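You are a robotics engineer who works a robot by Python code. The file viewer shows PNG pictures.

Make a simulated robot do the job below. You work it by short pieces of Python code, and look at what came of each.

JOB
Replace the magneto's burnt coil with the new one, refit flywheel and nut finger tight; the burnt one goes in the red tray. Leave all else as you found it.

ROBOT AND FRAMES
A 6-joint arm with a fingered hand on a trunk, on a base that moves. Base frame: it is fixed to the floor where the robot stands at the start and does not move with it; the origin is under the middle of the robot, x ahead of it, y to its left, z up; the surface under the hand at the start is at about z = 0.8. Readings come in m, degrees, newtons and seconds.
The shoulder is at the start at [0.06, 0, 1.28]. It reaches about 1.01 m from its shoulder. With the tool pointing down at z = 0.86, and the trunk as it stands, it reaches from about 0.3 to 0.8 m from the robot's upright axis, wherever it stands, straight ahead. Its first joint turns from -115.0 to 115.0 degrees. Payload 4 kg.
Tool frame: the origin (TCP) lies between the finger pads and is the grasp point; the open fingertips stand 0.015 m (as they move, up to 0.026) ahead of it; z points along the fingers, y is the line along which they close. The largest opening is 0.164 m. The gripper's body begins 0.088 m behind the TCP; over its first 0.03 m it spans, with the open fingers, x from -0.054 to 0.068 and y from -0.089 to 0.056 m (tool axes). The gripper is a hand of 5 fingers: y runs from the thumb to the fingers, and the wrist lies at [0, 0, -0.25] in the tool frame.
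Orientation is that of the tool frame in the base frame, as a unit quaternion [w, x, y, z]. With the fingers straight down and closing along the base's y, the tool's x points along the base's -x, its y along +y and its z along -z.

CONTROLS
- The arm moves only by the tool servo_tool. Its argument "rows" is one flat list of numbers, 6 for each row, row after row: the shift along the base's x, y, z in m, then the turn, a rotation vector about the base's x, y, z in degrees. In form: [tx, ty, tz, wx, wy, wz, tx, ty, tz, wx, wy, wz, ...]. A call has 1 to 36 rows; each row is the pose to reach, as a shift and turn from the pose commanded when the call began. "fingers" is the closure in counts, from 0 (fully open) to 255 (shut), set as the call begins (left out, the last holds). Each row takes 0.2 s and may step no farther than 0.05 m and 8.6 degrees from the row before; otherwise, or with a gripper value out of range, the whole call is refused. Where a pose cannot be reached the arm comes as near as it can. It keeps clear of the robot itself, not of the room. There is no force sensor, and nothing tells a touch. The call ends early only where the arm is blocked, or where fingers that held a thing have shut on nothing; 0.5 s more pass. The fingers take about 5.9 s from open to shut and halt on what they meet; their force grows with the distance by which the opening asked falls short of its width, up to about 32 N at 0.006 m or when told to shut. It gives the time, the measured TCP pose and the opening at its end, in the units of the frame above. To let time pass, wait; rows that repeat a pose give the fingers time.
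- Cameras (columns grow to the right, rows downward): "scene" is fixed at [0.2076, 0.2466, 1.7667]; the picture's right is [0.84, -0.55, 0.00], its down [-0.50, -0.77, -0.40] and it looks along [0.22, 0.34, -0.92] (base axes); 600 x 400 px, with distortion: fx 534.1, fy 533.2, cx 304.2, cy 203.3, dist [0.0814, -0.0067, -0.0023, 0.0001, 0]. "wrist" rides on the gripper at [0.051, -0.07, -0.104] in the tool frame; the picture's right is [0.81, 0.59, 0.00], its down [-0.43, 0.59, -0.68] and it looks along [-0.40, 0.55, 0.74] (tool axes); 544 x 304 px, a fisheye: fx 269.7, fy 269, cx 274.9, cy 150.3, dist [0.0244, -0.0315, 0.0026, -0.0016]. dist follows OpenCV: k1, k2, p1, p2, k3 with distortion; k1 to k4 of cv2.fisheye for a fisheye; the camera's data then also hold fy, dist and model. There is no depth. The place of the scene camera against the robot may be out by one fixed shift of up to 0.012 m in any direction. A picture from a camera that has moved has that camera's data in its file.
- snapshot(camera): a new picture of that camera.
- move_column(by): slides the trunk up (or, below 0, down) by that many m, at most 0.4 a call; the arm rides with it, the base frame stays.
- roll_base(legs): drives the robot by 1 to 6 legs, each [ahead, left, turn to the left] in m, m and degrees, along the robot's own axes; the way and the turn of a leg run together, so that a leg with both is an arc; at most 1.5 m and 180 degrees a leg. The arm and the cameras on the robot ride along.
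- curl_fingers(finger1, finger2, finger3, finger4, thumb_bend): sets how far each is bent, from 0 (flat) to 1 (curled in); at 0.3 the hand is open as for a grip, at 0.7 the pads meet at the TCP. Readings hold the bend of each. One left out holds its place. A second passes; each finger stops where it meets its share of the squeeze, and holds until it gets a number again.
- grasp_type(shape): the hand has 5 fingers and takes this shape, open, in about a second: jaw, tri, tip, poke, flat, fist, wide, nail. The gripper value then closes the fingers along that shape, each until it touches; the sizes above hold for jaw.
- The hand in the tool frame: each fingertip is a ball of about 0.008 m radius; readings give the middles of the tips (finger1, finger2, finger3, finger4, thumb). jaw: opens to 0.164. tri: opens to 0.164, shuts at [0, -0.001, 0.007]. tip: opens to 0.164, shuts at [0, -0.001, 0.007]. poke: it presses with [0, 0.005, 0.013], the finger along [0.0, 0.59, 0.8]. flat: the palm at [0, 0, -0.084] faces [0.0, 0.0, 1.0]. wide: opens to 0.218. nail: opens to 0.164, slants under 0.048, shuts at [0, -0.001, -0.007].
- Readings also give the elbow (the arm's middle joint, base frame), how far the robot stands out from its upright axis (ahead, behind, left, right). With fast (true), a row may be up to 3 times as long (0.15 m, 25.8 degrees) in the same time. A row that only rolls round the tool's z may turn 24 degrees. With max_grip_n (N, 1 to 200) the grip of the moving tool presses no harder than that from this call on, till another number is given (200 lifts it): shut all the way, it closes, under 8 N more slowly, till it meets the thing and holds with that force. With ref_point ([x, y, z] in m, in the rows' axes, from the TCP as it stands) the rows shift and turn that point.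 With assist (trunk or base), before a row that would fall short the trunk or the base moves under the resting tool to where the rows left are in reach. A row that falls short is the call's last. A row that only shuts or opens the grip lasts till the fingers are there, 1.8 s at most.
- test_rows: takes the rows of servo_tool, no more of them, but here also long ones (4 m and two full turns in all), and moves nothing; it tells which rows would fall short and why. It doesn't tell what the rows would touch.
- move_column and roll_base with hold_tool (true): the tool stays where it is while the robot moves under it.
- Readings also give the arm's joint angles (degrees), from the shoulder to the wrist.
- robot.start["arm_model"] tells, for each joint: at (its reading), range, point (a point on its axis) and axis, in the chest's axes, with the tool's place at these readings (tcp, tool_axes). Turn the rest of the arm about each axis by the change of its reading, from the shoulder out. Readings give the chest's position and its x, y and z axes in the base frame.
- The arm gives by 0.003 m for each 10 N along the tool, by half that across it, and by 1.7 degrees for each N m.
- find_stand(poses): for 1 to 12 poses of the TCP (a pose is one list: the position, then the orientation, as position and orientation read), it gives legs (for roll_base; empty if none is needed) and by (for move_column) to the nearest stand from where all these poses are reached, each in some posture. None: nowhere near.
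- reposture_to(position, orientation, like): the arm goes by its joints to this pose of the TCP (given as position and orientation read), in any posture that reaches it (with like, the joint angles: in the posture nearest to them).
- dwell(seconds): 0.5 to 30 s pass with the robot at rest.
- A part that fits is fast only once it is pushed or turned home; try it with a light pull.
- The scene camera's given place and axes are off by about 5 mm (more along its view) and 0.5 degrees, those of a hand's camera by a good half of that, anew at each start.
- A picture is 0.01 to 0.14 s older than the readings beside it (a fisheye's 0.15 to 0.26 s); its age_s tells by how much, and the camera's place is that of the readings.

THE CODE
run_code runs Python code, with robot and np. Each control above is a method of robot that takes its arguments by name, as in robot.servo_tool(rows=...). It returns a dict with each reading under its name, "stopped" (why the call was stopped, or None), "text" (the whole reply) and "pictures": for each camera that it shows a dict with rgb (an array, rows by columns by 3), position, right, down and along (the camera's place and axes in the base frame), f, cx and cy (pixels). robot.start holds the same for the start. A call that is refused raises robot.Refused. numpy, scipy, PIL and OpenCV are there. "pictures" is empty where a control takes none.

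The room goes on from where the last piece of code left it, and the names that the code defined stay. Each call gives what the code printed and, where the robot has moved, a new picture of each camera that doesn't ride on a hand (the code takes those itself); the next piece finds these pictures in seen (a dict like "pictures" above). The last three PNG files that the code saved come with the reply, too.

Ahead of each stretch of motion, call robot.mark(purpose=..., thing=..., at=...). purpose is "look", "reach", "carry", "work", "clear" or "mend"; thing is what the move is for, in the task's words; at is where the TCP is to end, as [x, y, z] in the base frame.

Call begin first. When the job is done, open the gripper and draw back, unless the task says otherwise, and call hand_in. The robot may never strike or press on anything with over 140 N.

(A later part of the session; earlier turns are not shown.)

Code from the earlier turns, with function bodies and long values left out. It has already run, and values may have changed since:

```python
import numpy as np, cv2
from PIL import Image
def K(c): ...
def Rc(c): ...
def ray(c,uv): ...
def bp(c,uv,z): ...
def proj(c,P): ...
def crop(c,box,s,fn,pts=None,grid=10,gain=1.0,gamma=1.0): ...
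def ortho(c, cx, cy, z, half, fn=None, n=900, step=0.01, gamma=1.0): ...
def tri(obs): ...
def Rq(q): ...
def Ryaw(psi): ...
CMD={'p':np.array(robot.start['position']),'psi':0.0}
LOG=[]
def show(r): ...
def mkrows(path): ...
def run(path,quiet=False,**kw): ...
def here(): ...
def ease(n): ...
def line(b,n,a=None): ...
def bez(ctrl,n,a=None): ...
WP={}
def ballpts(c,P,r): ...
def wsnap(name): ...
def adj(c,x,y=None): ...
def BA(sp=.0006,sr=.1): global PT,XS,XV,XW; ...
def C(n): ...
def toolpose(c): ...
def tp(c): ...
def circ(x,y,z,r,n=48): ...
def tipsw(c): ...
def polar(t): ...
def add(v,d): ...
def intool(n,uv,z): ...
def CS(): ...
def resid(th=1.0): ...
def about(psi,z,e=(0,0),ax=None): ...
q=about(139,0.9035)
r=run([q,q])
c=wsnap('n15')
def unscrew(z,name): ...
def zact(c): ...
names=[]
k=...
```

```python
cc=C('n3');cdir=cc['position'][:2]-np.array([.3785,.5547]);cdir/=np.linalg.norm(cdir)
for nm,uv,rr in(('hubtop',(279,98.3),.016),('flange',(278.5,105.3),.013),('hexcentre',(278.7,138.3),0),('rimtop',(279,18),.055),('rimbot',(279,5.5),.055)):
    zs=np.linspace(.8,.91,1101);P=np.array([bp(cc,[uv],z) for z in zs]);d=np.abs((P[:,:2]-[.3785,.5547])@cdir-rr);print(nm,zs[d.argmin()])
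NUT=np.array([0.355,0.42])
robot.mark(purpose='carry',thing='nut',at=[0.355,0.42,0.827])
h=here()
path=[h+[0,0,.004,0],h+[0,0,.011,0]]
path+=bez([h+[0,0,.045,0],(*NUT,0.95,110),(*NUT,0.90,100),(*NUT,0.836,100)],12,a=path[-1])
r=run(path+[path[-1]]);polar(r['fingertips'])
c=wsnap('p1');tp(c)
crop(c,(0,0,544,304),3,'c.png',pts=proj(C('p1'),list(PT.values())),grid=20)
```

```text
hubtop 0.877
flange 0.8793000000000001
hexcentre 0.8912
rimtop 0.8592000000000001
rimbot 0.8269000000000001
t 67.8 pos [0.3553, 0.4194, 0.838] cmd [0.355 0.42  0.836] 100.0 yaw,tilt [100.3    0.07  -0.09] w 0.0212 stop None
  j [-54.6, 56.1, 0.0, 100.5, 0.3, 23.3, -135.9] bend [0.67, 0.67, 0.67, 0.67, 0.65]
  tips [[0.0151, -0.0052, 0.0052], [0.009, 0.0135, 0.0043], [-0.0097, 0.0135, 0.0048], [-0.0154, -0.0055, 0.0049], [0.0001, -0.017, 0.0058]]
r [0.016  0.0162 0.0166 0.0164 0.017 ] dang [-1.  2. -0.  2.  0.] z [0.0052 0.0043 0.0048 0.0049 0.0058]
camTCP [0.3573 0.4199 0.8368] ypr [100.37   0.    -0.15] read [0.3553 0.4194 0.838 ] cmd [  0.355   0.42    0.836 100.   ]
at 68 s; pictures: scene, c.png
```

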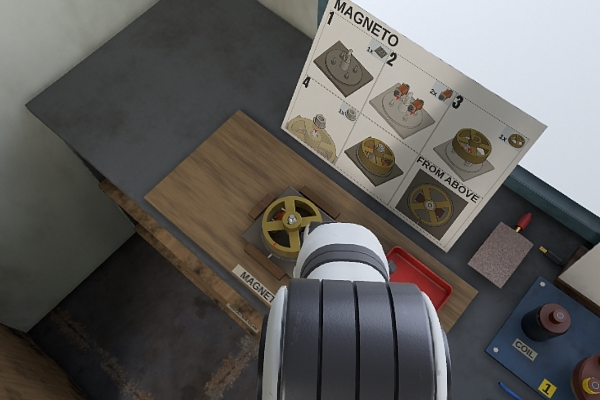

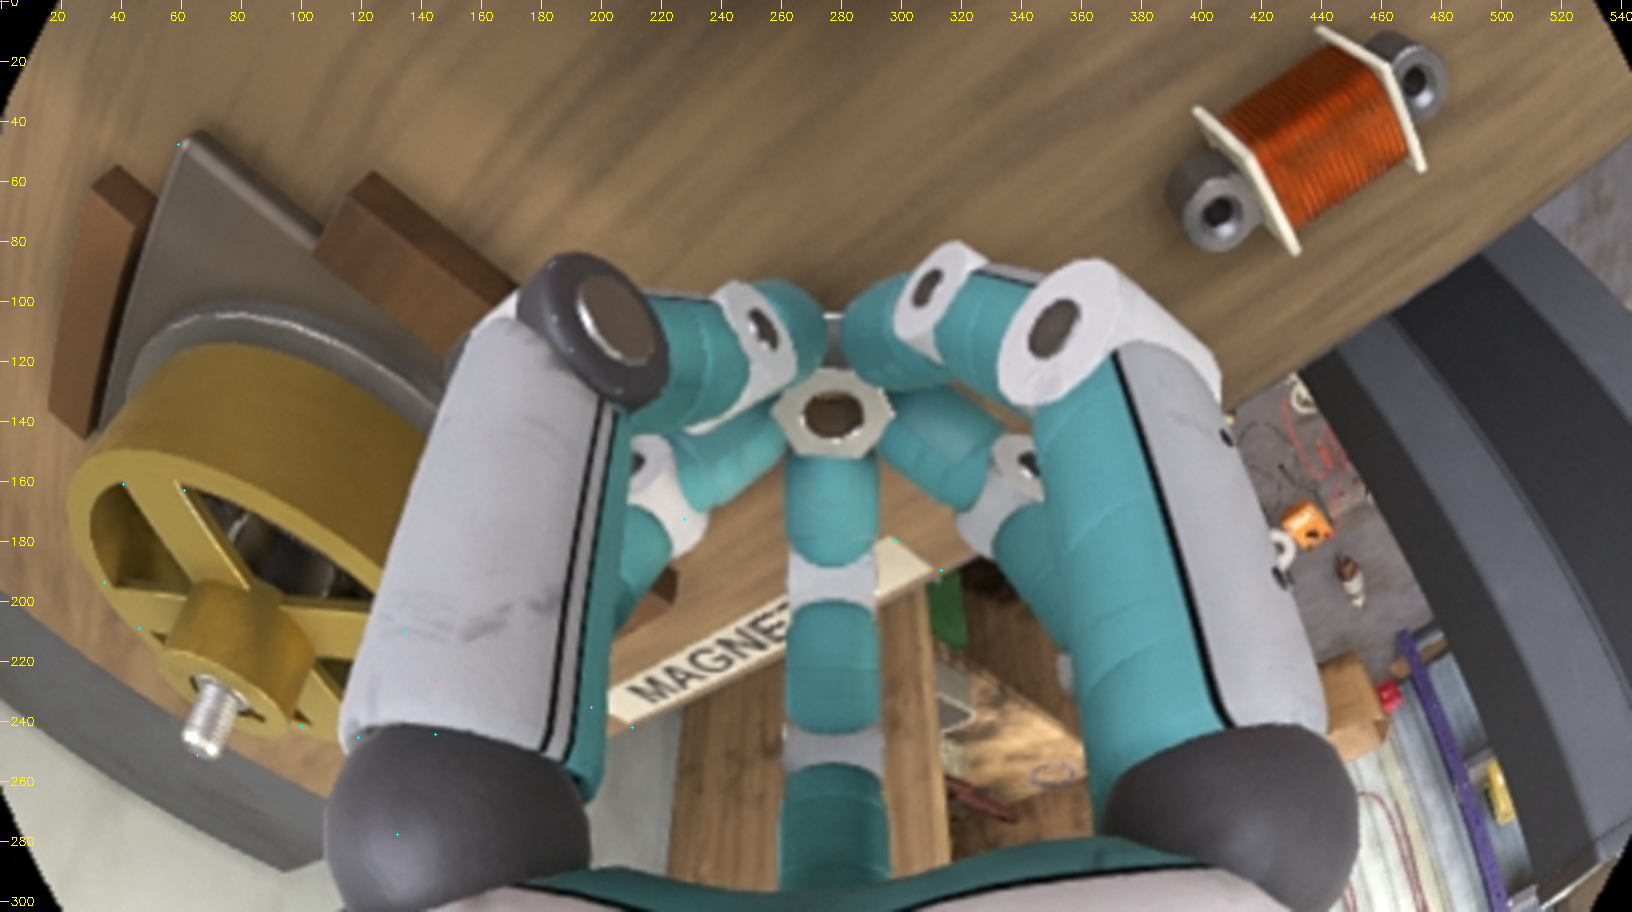

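```python
q=(*NUT,0.825,100)
r=run(line(q,3)+[q]);c=wsnap('p2');tp(c)
robot.mark(purpose='clear',thing='nut',at=[0.355,0.42,0.826])
r=run([q],fingers=195);c=wsnap('p3');tp(c)
Image.fromarray(np.hstack([crop(WP[n],(235,60,325,170),6,None) for n in('p1','p2','p3')])).save('a.png')
crop(c,(380,0,510,100),10,'b.png')
crop(c,(0,0,544,304),3,'c.png',pts=proj(C('p3'),list(PT.values())),grid=20)
```

```text
t 68.9 pos [0.356, 0.4216, 0.8258] cmd [0.355 0.42  0.825] 100.0 yaw,tilt [100.3    0.07  -0.09] w 0.0212 stop None
  j [-54.7, 57.5, 0.0, 99.8, 0.3, 22.5, -135.8] bend [0.67, 0.67, 0.67, 0.67, 0.65]
  tips [[0.0151, -0.0052, 0.0052], [0.009, 0.0135, 0.0043], [-0.0097, 0.0135, 0.0048], [-0.0154, -0.0055, 0.0049], [0.0001, -0.017, 0.0058]]
camTCP [0.3558 0.4189 0.8262] ypr [100.46   0.02  -0.17] read [0.356  0.4216 0.8258] cmd [  0.355   0.42    0.825 100.   ]
t 70.6 pos [0.3561, 0.4214, 0.8256] cmd [0.355 0.42  0.825] 100.0 yaw,tilt [100.3    0.07  -0.09] w 0.0393 stop None
  j [-54.7, 57.5, 0.0, 99.8, 0.2, 22.5, -135.7] bend [0.66, 0.66, 0.66, 0.66, 0.6]
  tips [[0.0181, -0.0065, 0.0028], [0.0107, 0.0154, 0.003], [-0.0106, 0.0155, 0.0025], [-0.0191, -0.0056, 0.0029], [-0.0007, -0.0246, 0.0036]]
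camTCP [0.356  0.4188 0.826 ] ypr [100.45   0.    -0.18] read [0.3561 0.4214 0.8256] cmd [  0.355   0.42    0.825 100.   ]
at 71 s; pictures: scene, a.png, b.png, c.png
```

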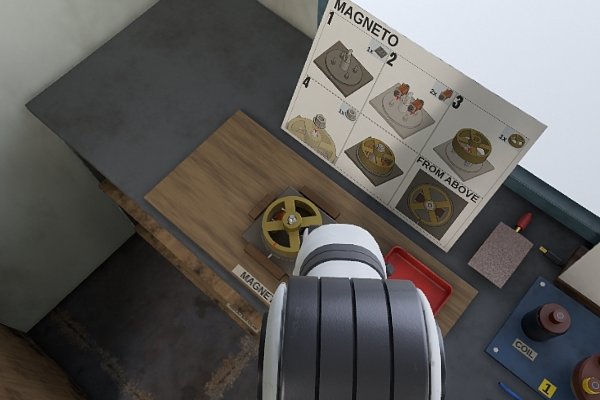

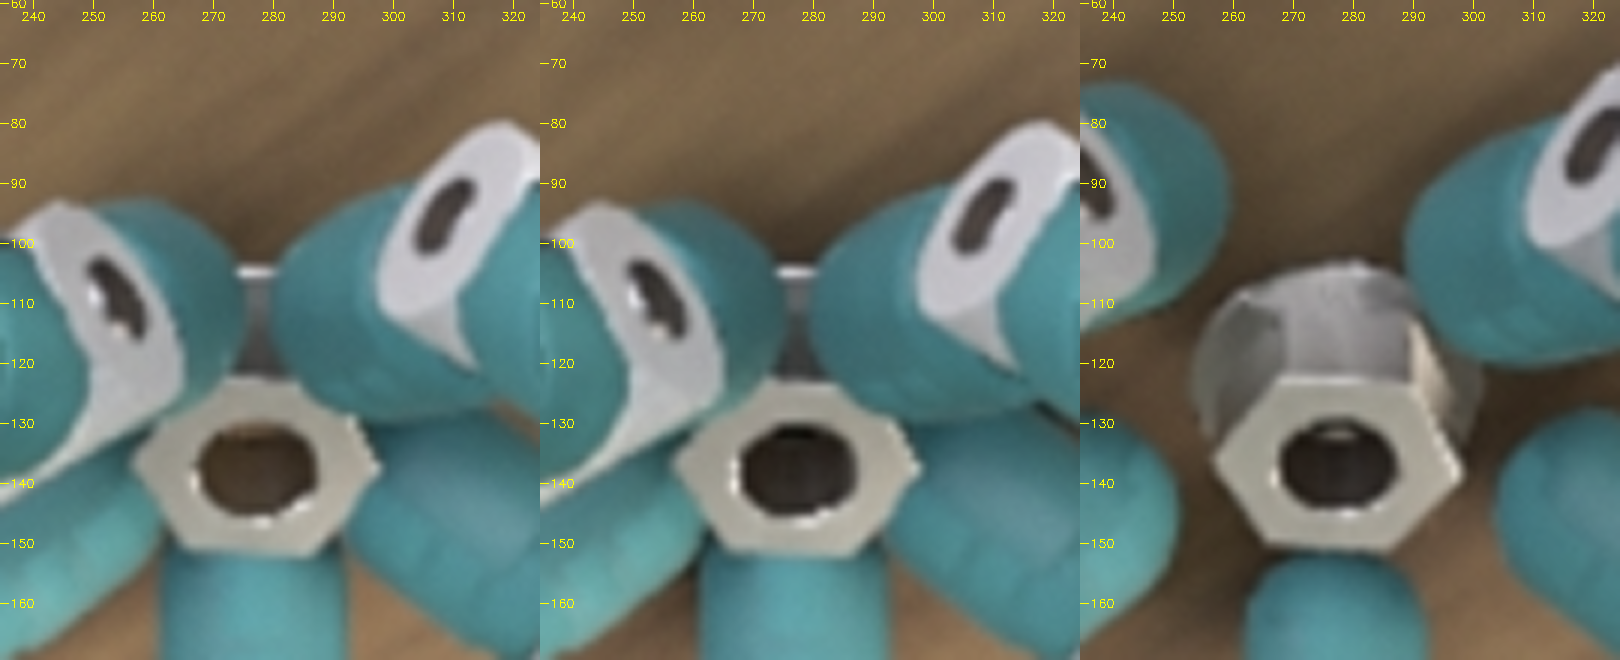

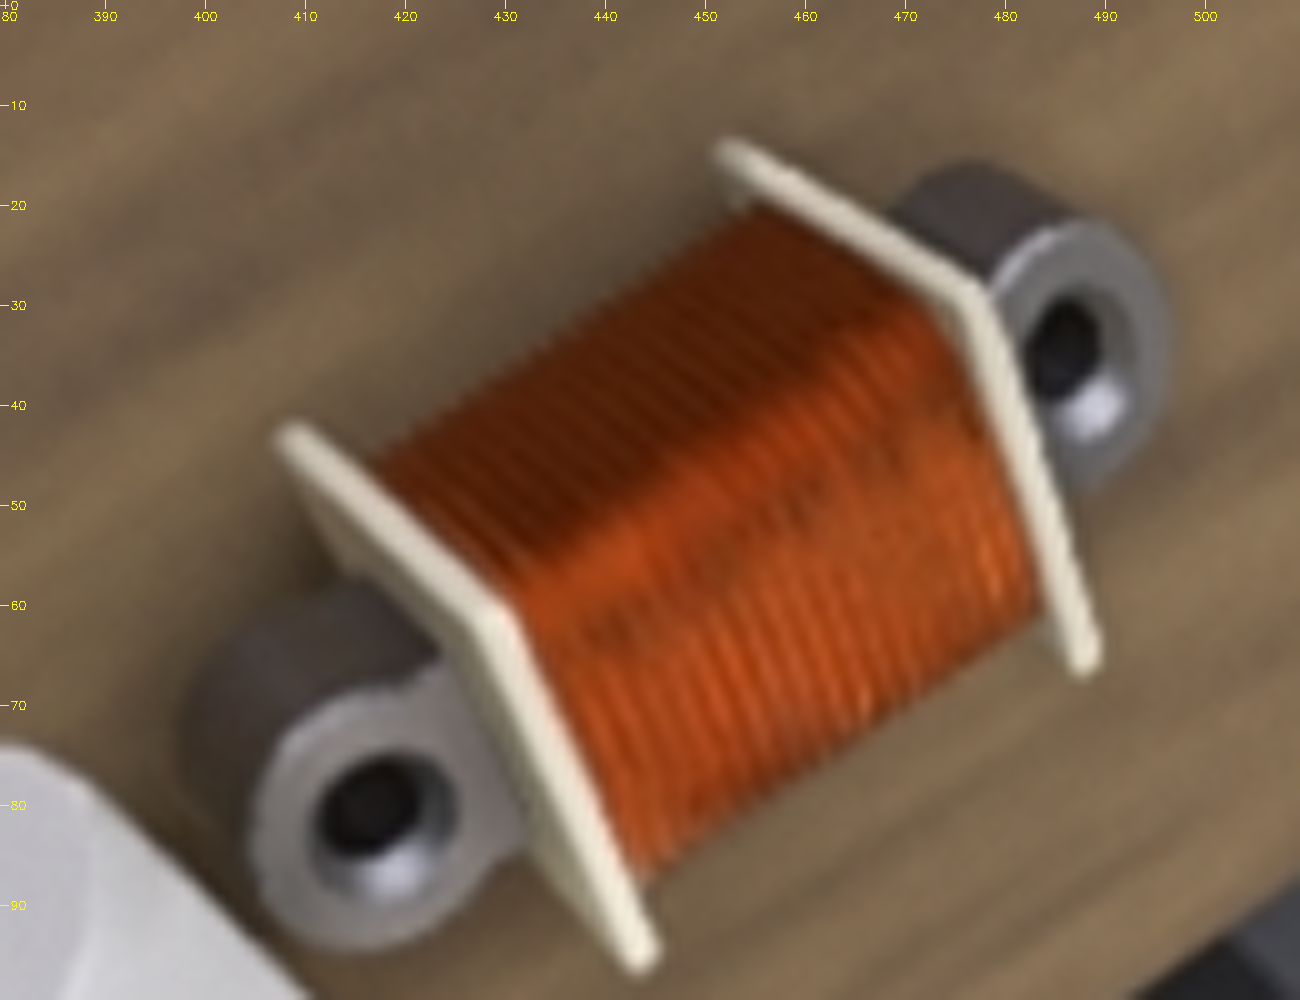

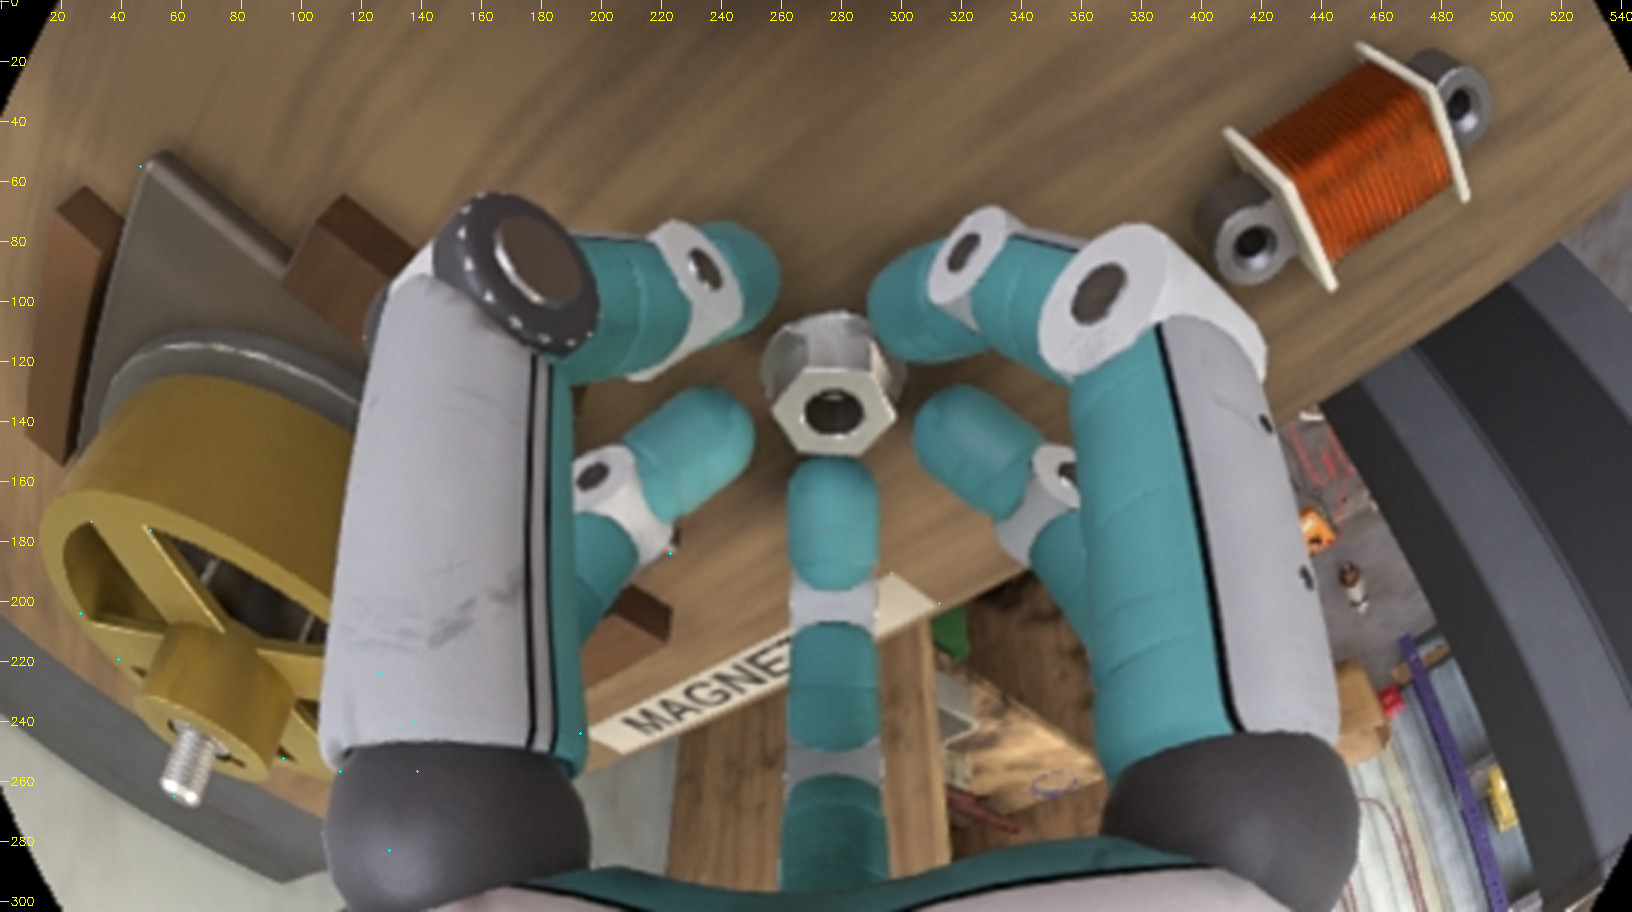

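```python
robot.mark(purpose='reach',thing='flywheel',at=[0.378,0.554,0.853])
h=here()
path=[h+[0,0,.006,0],h+[0,0,.018,-2]]
q=about(-38,0.915)
path+=bez([(*NUT,0.95,52),about(8,0.97),q],20,a=path[-1])
r=run(path+[q,q],fingers=45)
c=wsnap('f1');tp(c)
crop(c,(180,20,380,170),7,'b.png')
crop(c,(0,0,544,304),3,'c.png',pts=proj(C('f1'),list(PT.values())),grid=20)
ortho(C('f1'),.379,.555,.877,.025,'a.png',n=800,step=.005)
```

```text
t 75.7 pos [0.3768, 0.5538, 0.9147] cmd [0.3779 0.5537 0.915 ] -38.0 yaw,tilt [-38.17  -0.22  -0.07] w 0.134 stop None
  j [-60.2, 59.1, 0.0, 76.3, -0.3, 44.4, 8.5] bend [0.37, 0.37, 0.37, 0.37, 0.38]
  tips [[0.0719, -0.0244, 0.007], [0.0441, 0.0613, 0.0059], [-0.0441, 0.0613, 0.0056], [-0.072, -0.023, 0.0069], [-0.0001, -0.0749, 0.0073]]
camTCP [0.376  0.5548 0.9139] ypr [-38.02  -0.04   0.1 ] read [0.3768 0.5538 0.9147] cmd [  0.3779   0.5537   0.915  -38.    ]
at 76 s; pictures: scene, b.png, c.png, a.png
```

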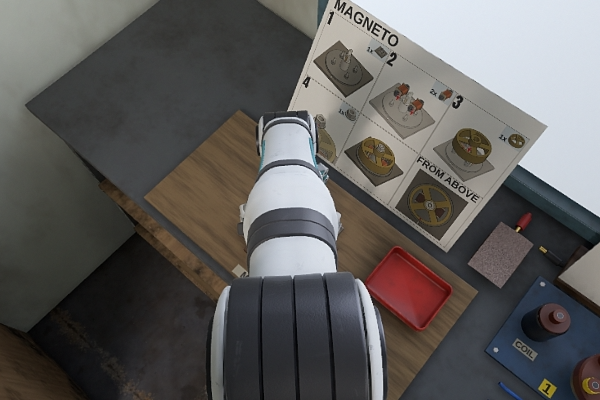

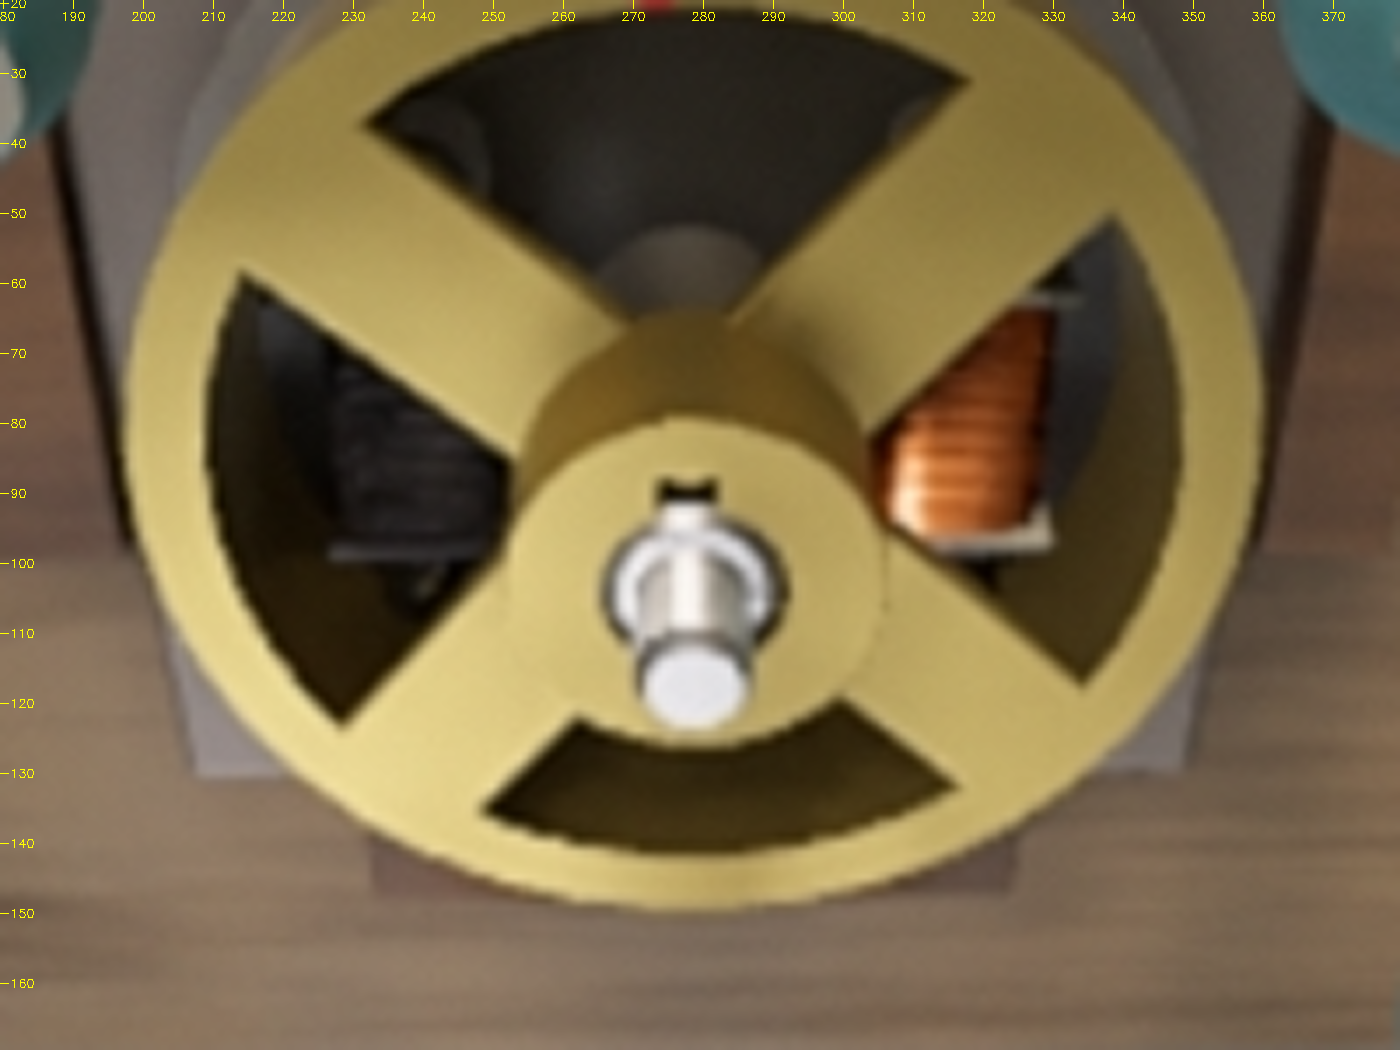

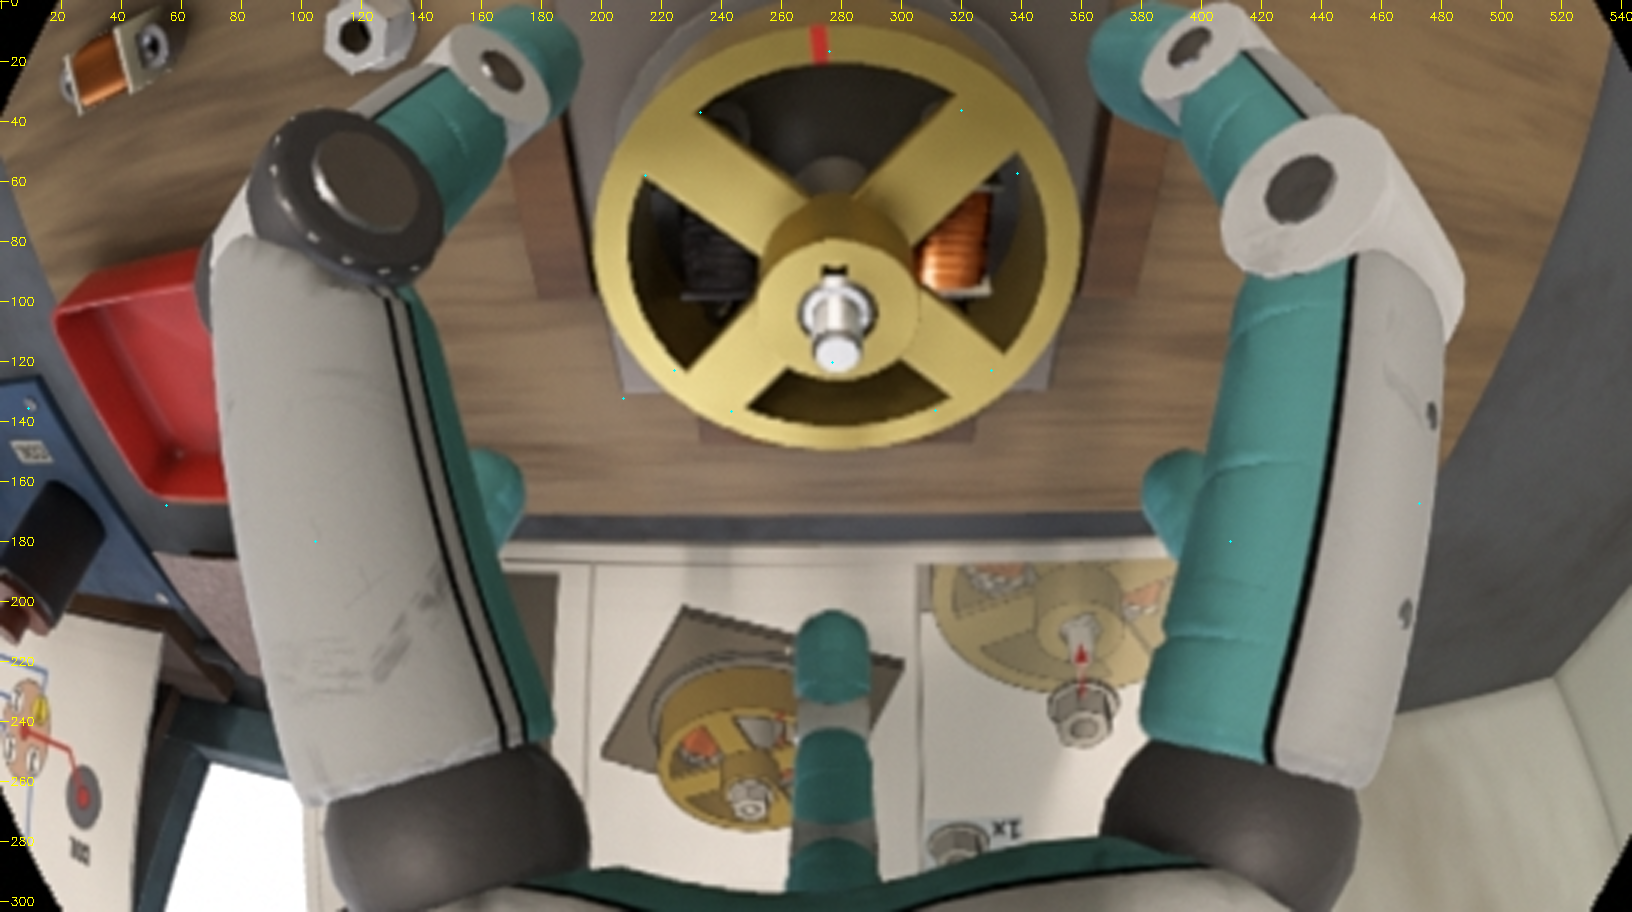

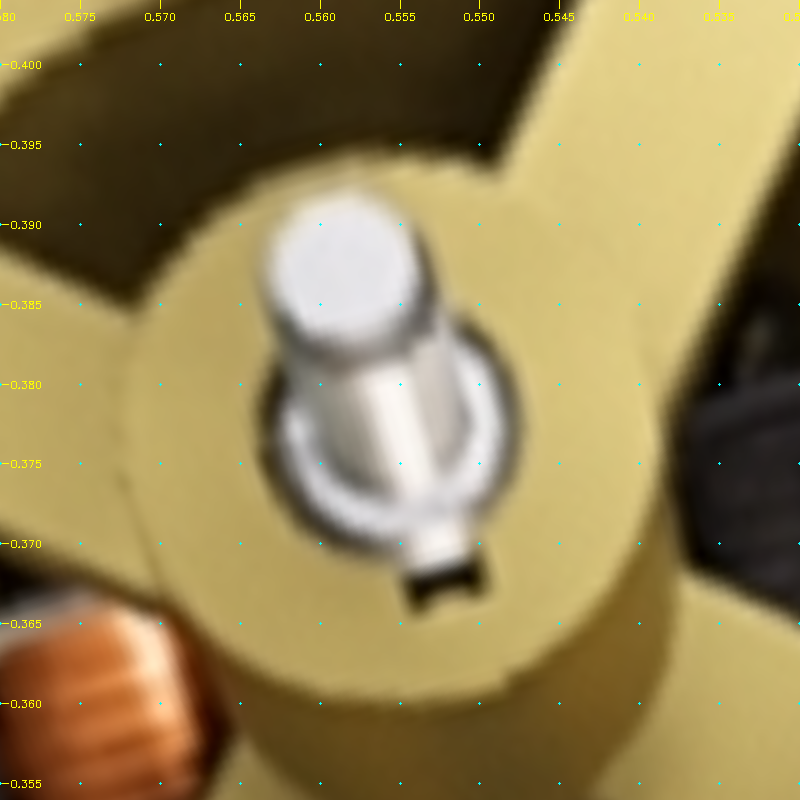

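```python
q=np.array([0.3785,0.554,0.851,-34])
r=run(line(q,6)+[q],quiet=True);c=wsnap('f2');tp(c)
r=run([q],fingers=125,max_grip_n=24);polar(r['fingertips'])
c=wsnap('f3');tp(c)
crop(WP['f2'],(0,0,544,304),3,'b.png',pts=proj(C('f2'),list(PT.values())),grid=20)
crop(c,(0,0,544,304),3,'c.png',pts=proj(C('f3'),list(PT.values())),grid=20)
```

```text
camTCP [0.3782 0.5549 0.8508] ypr [-34.11   0.01   0.11] read [0.378  0.5533 0.85  ] cmd [  0.3785   0.554    0.851  -34.    ]
t 78.9 pos [0.3782, 0.5537, 0.85] cmd [0.3785 0.554  0.851 ] -34.0 yaw,tilt [-33.83  -0.11  -0.03] w 0.1026 stop None
  j [-60.1, 66.9, 0.0, 72.0, -0.2, 40.8, 4.2] bend [0.44, 0.45, 0.45, 0.46, 0.45]
  tips [[0.0579, -0.0191, 0.0064], [0.0349, 0.0498, 0.0067], [-0.0355, 0.0469, 0.0058], [-0.0545, -0.0186, 0.0059], [0.0, -0.06, 0.0074]]
r [0.061  0.0608 0.0588 0.0576 0.06  ] dang [-0.  1.  1.  1.  0.] z [0.0064 0.0067 0.0058 0.0059 0.0074]
camTCP [0.3768 0.555  0.8505] ypr [-33.72   0.04   0.14] read [0.3782 0.5537 0.85  ] cmd [  0.3785   0.554    0.851  -34.    ]
at 79 s; pictures: scene, b.png, c.png
```

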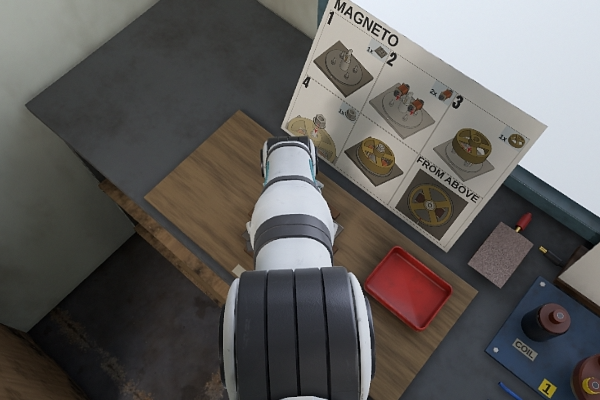

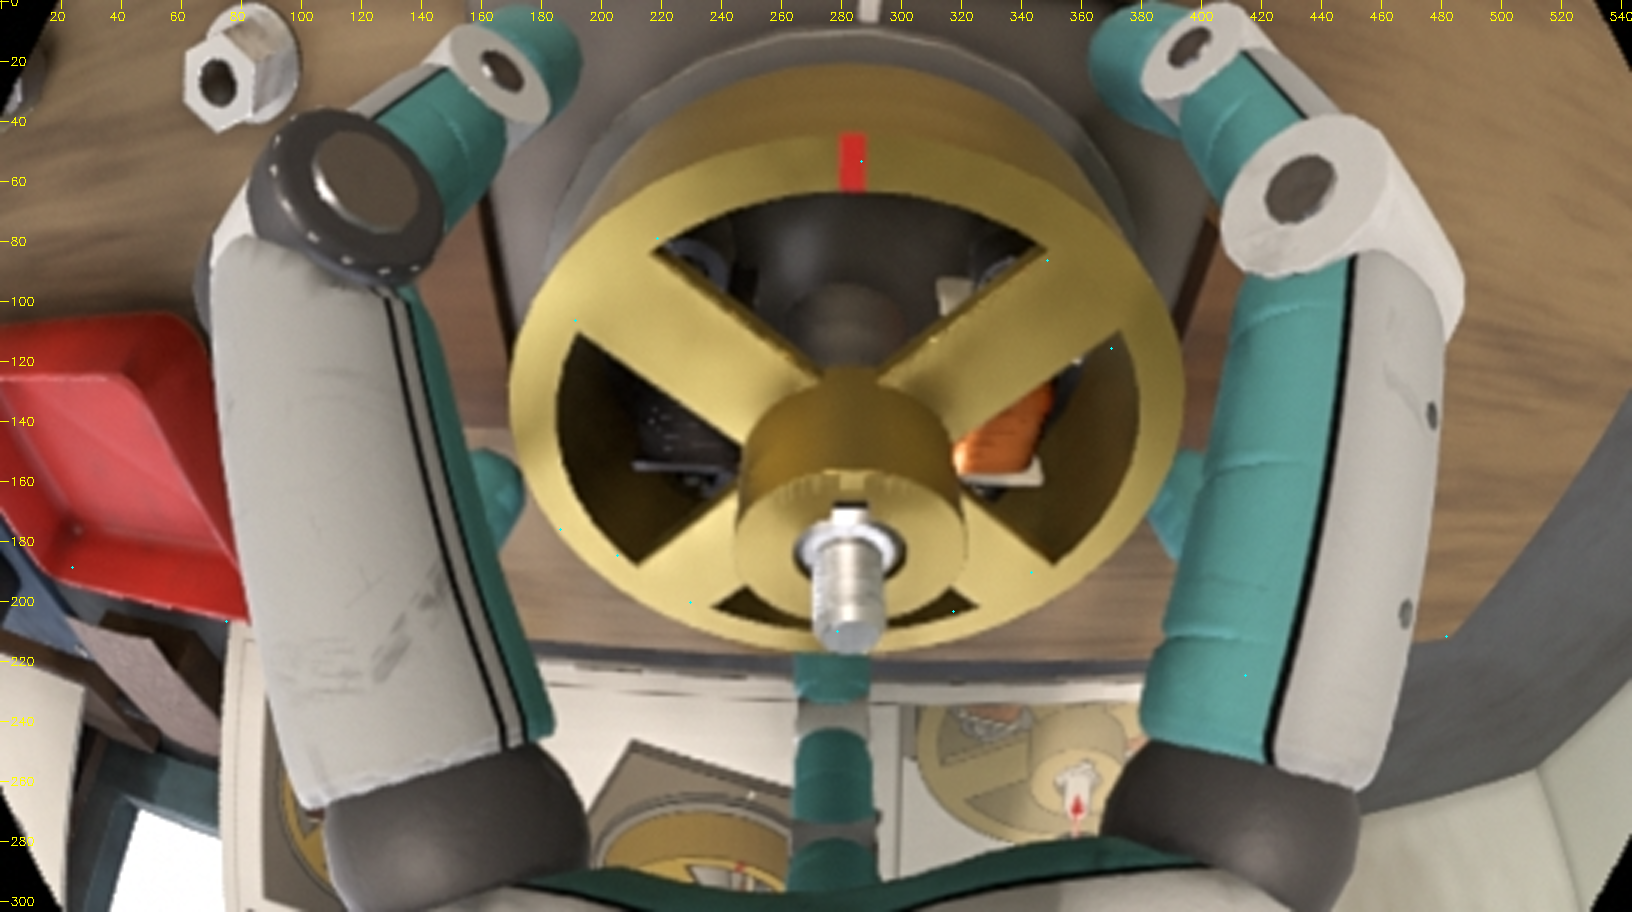

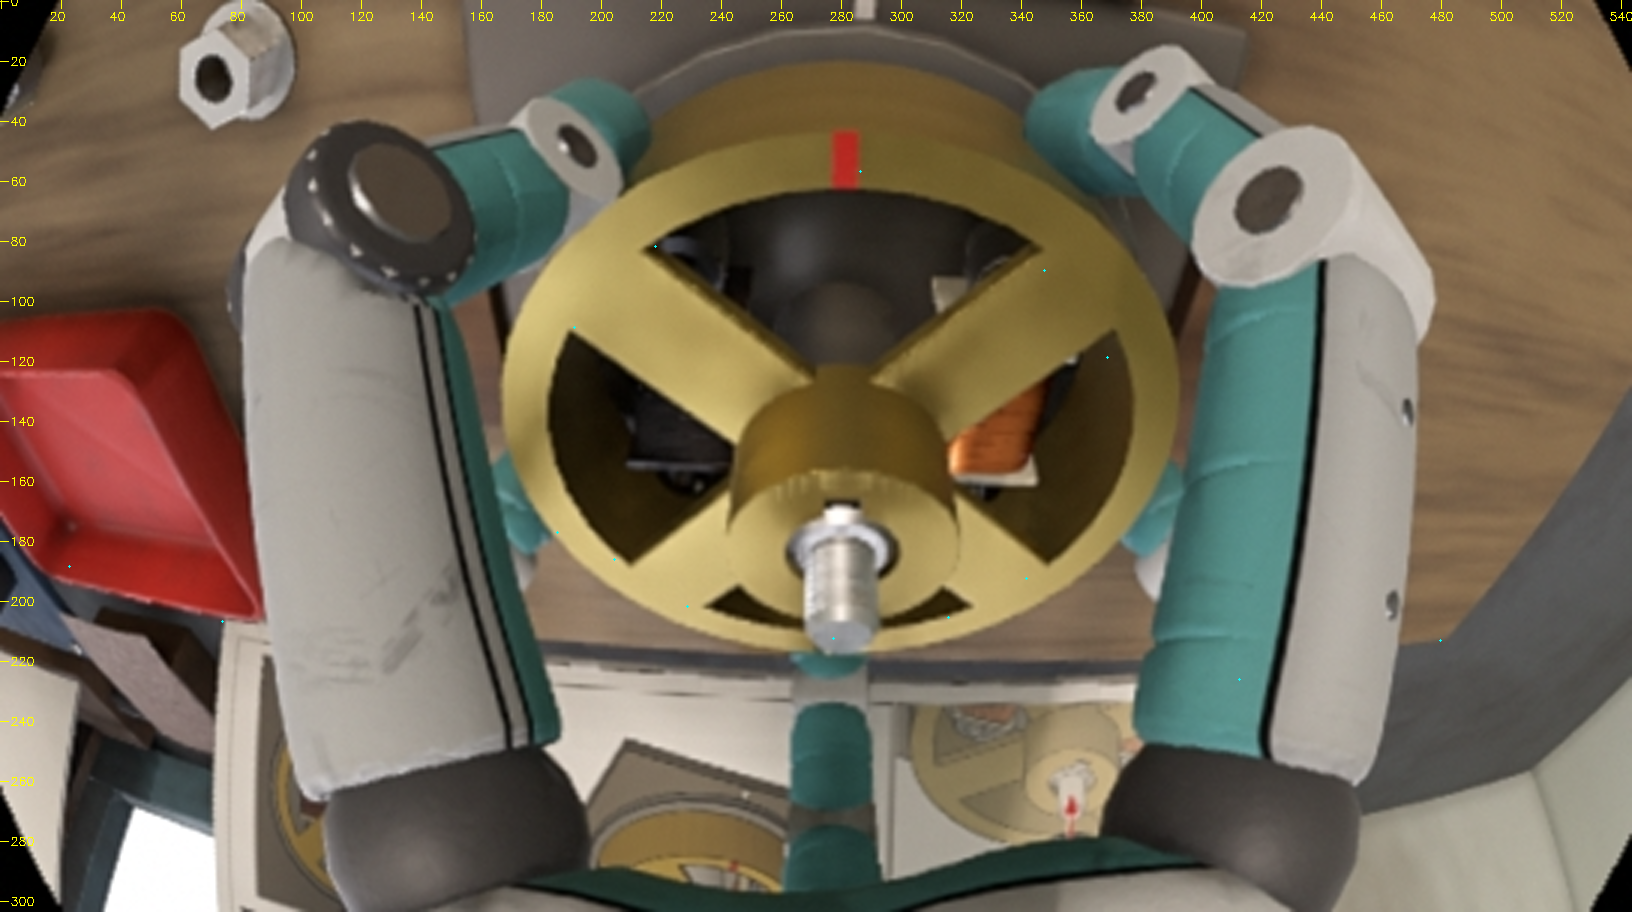

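```python
FW=np.array([0.292,0.70])
robot.mark(purpose='carry',thing='flywheel',at=[0.292,0.70,0.833])
q=np.array([0.3778,0.5543,0.871,-36.5])
r=run(line(q,6)+[q]);polar(r['fingertips'])
c=wsnap('f4');tp(c)
crop(c,(0,0,544,304),3,'c.png',pts=proj(C('f4'),list(PT.values())),grid=20)
```

```text
t 80.4 pos [0.3782, 0.5548, 0.8665] cmd [0.3778 0.5543 0.871 ] -36.5 yaw,tilt [-36.25   0.11  -0.33] w 0.1024 stop None
  j [-60.2, 64.9, 0.0, 73.1, -0.2, 42.2, 6.5] bend [0.44, 0.45, 0.45, 0.46, 0.45]
  tips [[0.0579, -0.0191, 0.0064], [0.0349, 0.0498, 0.0067], [-0.0355, 0.0469, 0.0058], [-0.0548, -0.0181, 0.008], [0.0001, -0.0584, 0.0069]]
r [0.061  0.0608 0.0588 0.0577 0.0584] dang [-0.  1.  1.  0.  0.] z [0.0064 0.0067 0.0058 0.008  0.0069]
camTCP [0.3779 0.5545 0.8667] ypr [-36.05   0.3   -0.34] read [0.3782 0.5548 0.8665] cmd [  0.3778   0.5543   0.871  -36.5   ]
at 80 s; pictures: scene, c.png
```

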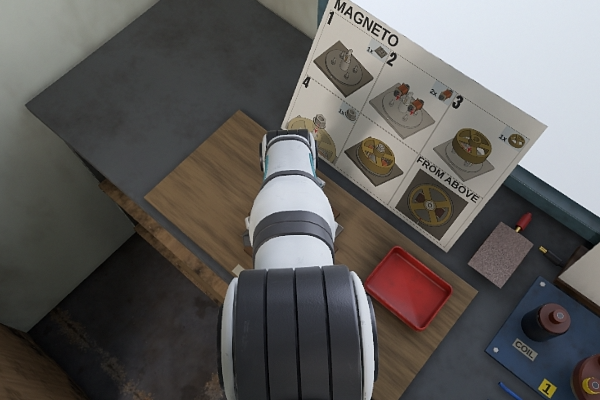

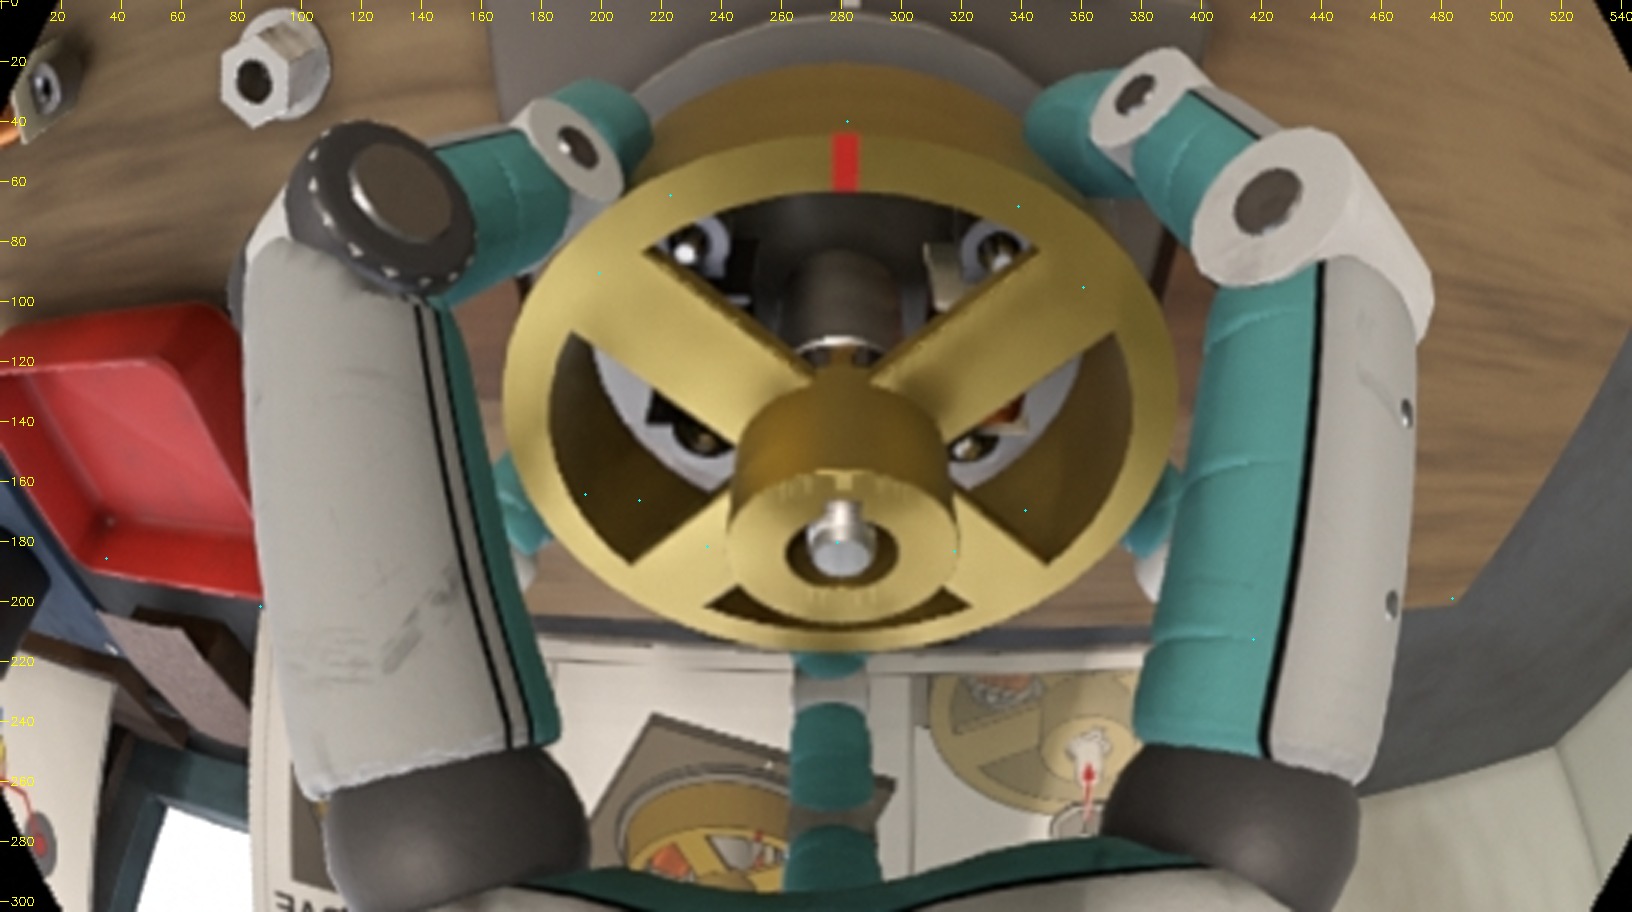

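```python
FW=np.array([0.290,0.704])
h=here()
path=[h+[0,0,dz,0] for dz in(.005,.014,.026,.04,.055,.068)]
path+=bez([h+[0,0,.095,0],(*FW,0.975,-36.5),(*FW,0.91,-36.5),(*FW,0.845,-36.5)],12,a=path[-1])
path+=[np.array((*FW,z,-36.5)) for z in(.839,.835,.832,.831)]
print(robot.test_rows(rows=mkrows(path))['text'])
print(np.array(path))
```

```text
would fall short: row 19, 20, 21, 22 (row 19: the arm is stretched; short by 0.007 m and 0.0 degrees; the last pose is in reach with the trunk moved by -0.05 m; with assist the robot looks for a place from which the rows are in reach)
fingertips at the last pose, as now bent (base frame): [[0.232, 0.724, 0.825], [0.29, 0.765, 0.825], [0.346, 0.721, 0.825], [0.323, 0.657, 0.824], [0.254, 0.657, 0.824]]
[[  0.3778   0.5543   0.876  -36.5   ]
 [  0.3778   0.5543   0.885  -36.5   ]
 [  0.3778   0.5543   0.897  -36.5   ]
 [  0.3778   0.5543   0.911  -36.5   ]
 [  0.3778   0.5543   0.926  -36.5   ]
 [  0.3778   0.5543   0.939  -36.5   ]
 [  0.3765   0.5565   0.9442 -36.5   ]
 [  0.3713   0.5653   0.9501 -36.5   ]
 [  0.3615   0.5821   0.9548 -36.5   ]
 [  0.3478   0.6055   0.9567 -36.5   ]
 [  0.3323   0.6319   0.9541 -36.5   ]
 [  0.3174   0.6572   0.9461 -36.5   ]
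 [  0.3054   0.6778   0.9328 -36.5   ]
 [  0.2971   0.6919   0.9153 -36.5   ]
 [  0.2925   0.6997   0.8956 -36.5   ]
 [  0.2906   0.703    0.8758 -36.5   ]
 [  0.29     0.7039   0.8584 -36.5   ]
 [  0.29     0.704    0.845  -36.5   ]
 [  0.29     0.704    0.839  -36.5   ]
 [  0.29     0.704    0.835  -36.5   ]
 [  0.29     0.704    0.832  -36.5   ]
 [  0.29     0.704    0.831  -36.5   ]]
at 80 s; pictures: scene
```

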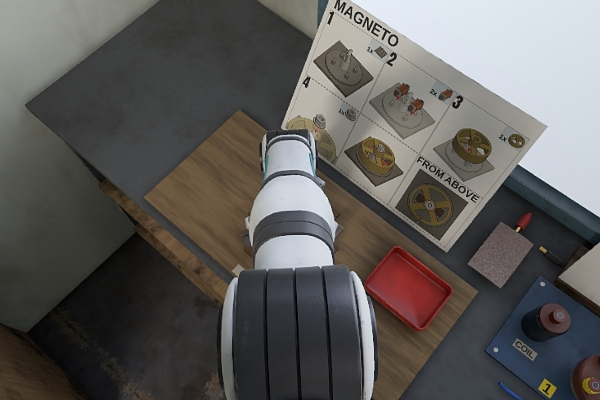

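```python
FW=np.array([0.274,0.676])
path=[h+[0,0,dz,0] for dz in(.005,.014,.026,.04,.055,.070)]
from math import comb
def bezu(P,n):
    P=[np.array(p,float) for p in P];m=len(P)-1
    return [sum(comb(m,i)*s**i*(1-s)**(m-i)*P[i] for i in range(m+1)) for s in np.arange(1,n+1)/n]
path+=bezu([path[-1],h+[0,0,.10,0],(*FW,0.98,-36.5),(*FW,0.89,-36.5),(*FW,0.848,-36.5)],11)
path+=[np.array((*FW,z,-36.5)) for z in(.840,.835,.832,.831,.831)]
t=robot.test_rows(rows=mkrows(path))['text'];print(t)
if t.startswith('every'):
    robot.mark(purpose='carry',thing='flywheel',at=[*map(float,FW),0.831])
    r=run(path);polar(r['fingertips'])
    c=wsnap('f5');tp(c)
    crop(c,(0,0,544,304),3,'c.png',pts=proj(C('f5'),list(PT.values())),grid=20)
```

```text
every row is in reach
fingertips at the last pose, as now bent (base frame): [[0.216, 0.696, 0.825], [0.274, 0.737, 0.825], [0.33, 0.693, 0.825], [0.307, 0.629, 0.824], [0.238, 0.629, 0.824]]
t 84.9 pos [0.2744, 0.6777, 0.835] cmd [0.274 0.676 0.831] -36.5 yaw,tilt [-36.72  -0.11  -0.04] w 0.1024 stop None
  j [-72.4, 82.1, 0.0, 43.4, -0.1, 54.2, 19.2] bend [0.44, 0.45, 0.45, 0.46, 0.45]
  tips [[0.0579, -0.0191, 0.0064], [0.0349, 0.0498, 0.0067], [-0.0355, 0.0469, 0.0058], [-0.0551, -0.0181, 0.0064], [-0.0002, -0.0598, 0.0068]]
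r [0.061  0.0608 0.0588 0.058  0.0598] dang [-0.  1.  1.  0. -0.] z [0.0064 0.0067 0.0058 0.0064 0.0068]
camTCP [0.2735 0.6781 0.8339] ypr [-36.58   0.11   0.08] read [0.2744 0.6777 0.835 ] cmd [  0.274   0.676   0.831 -36.5  ]
at 85 s; pictures: scene, c.png
```

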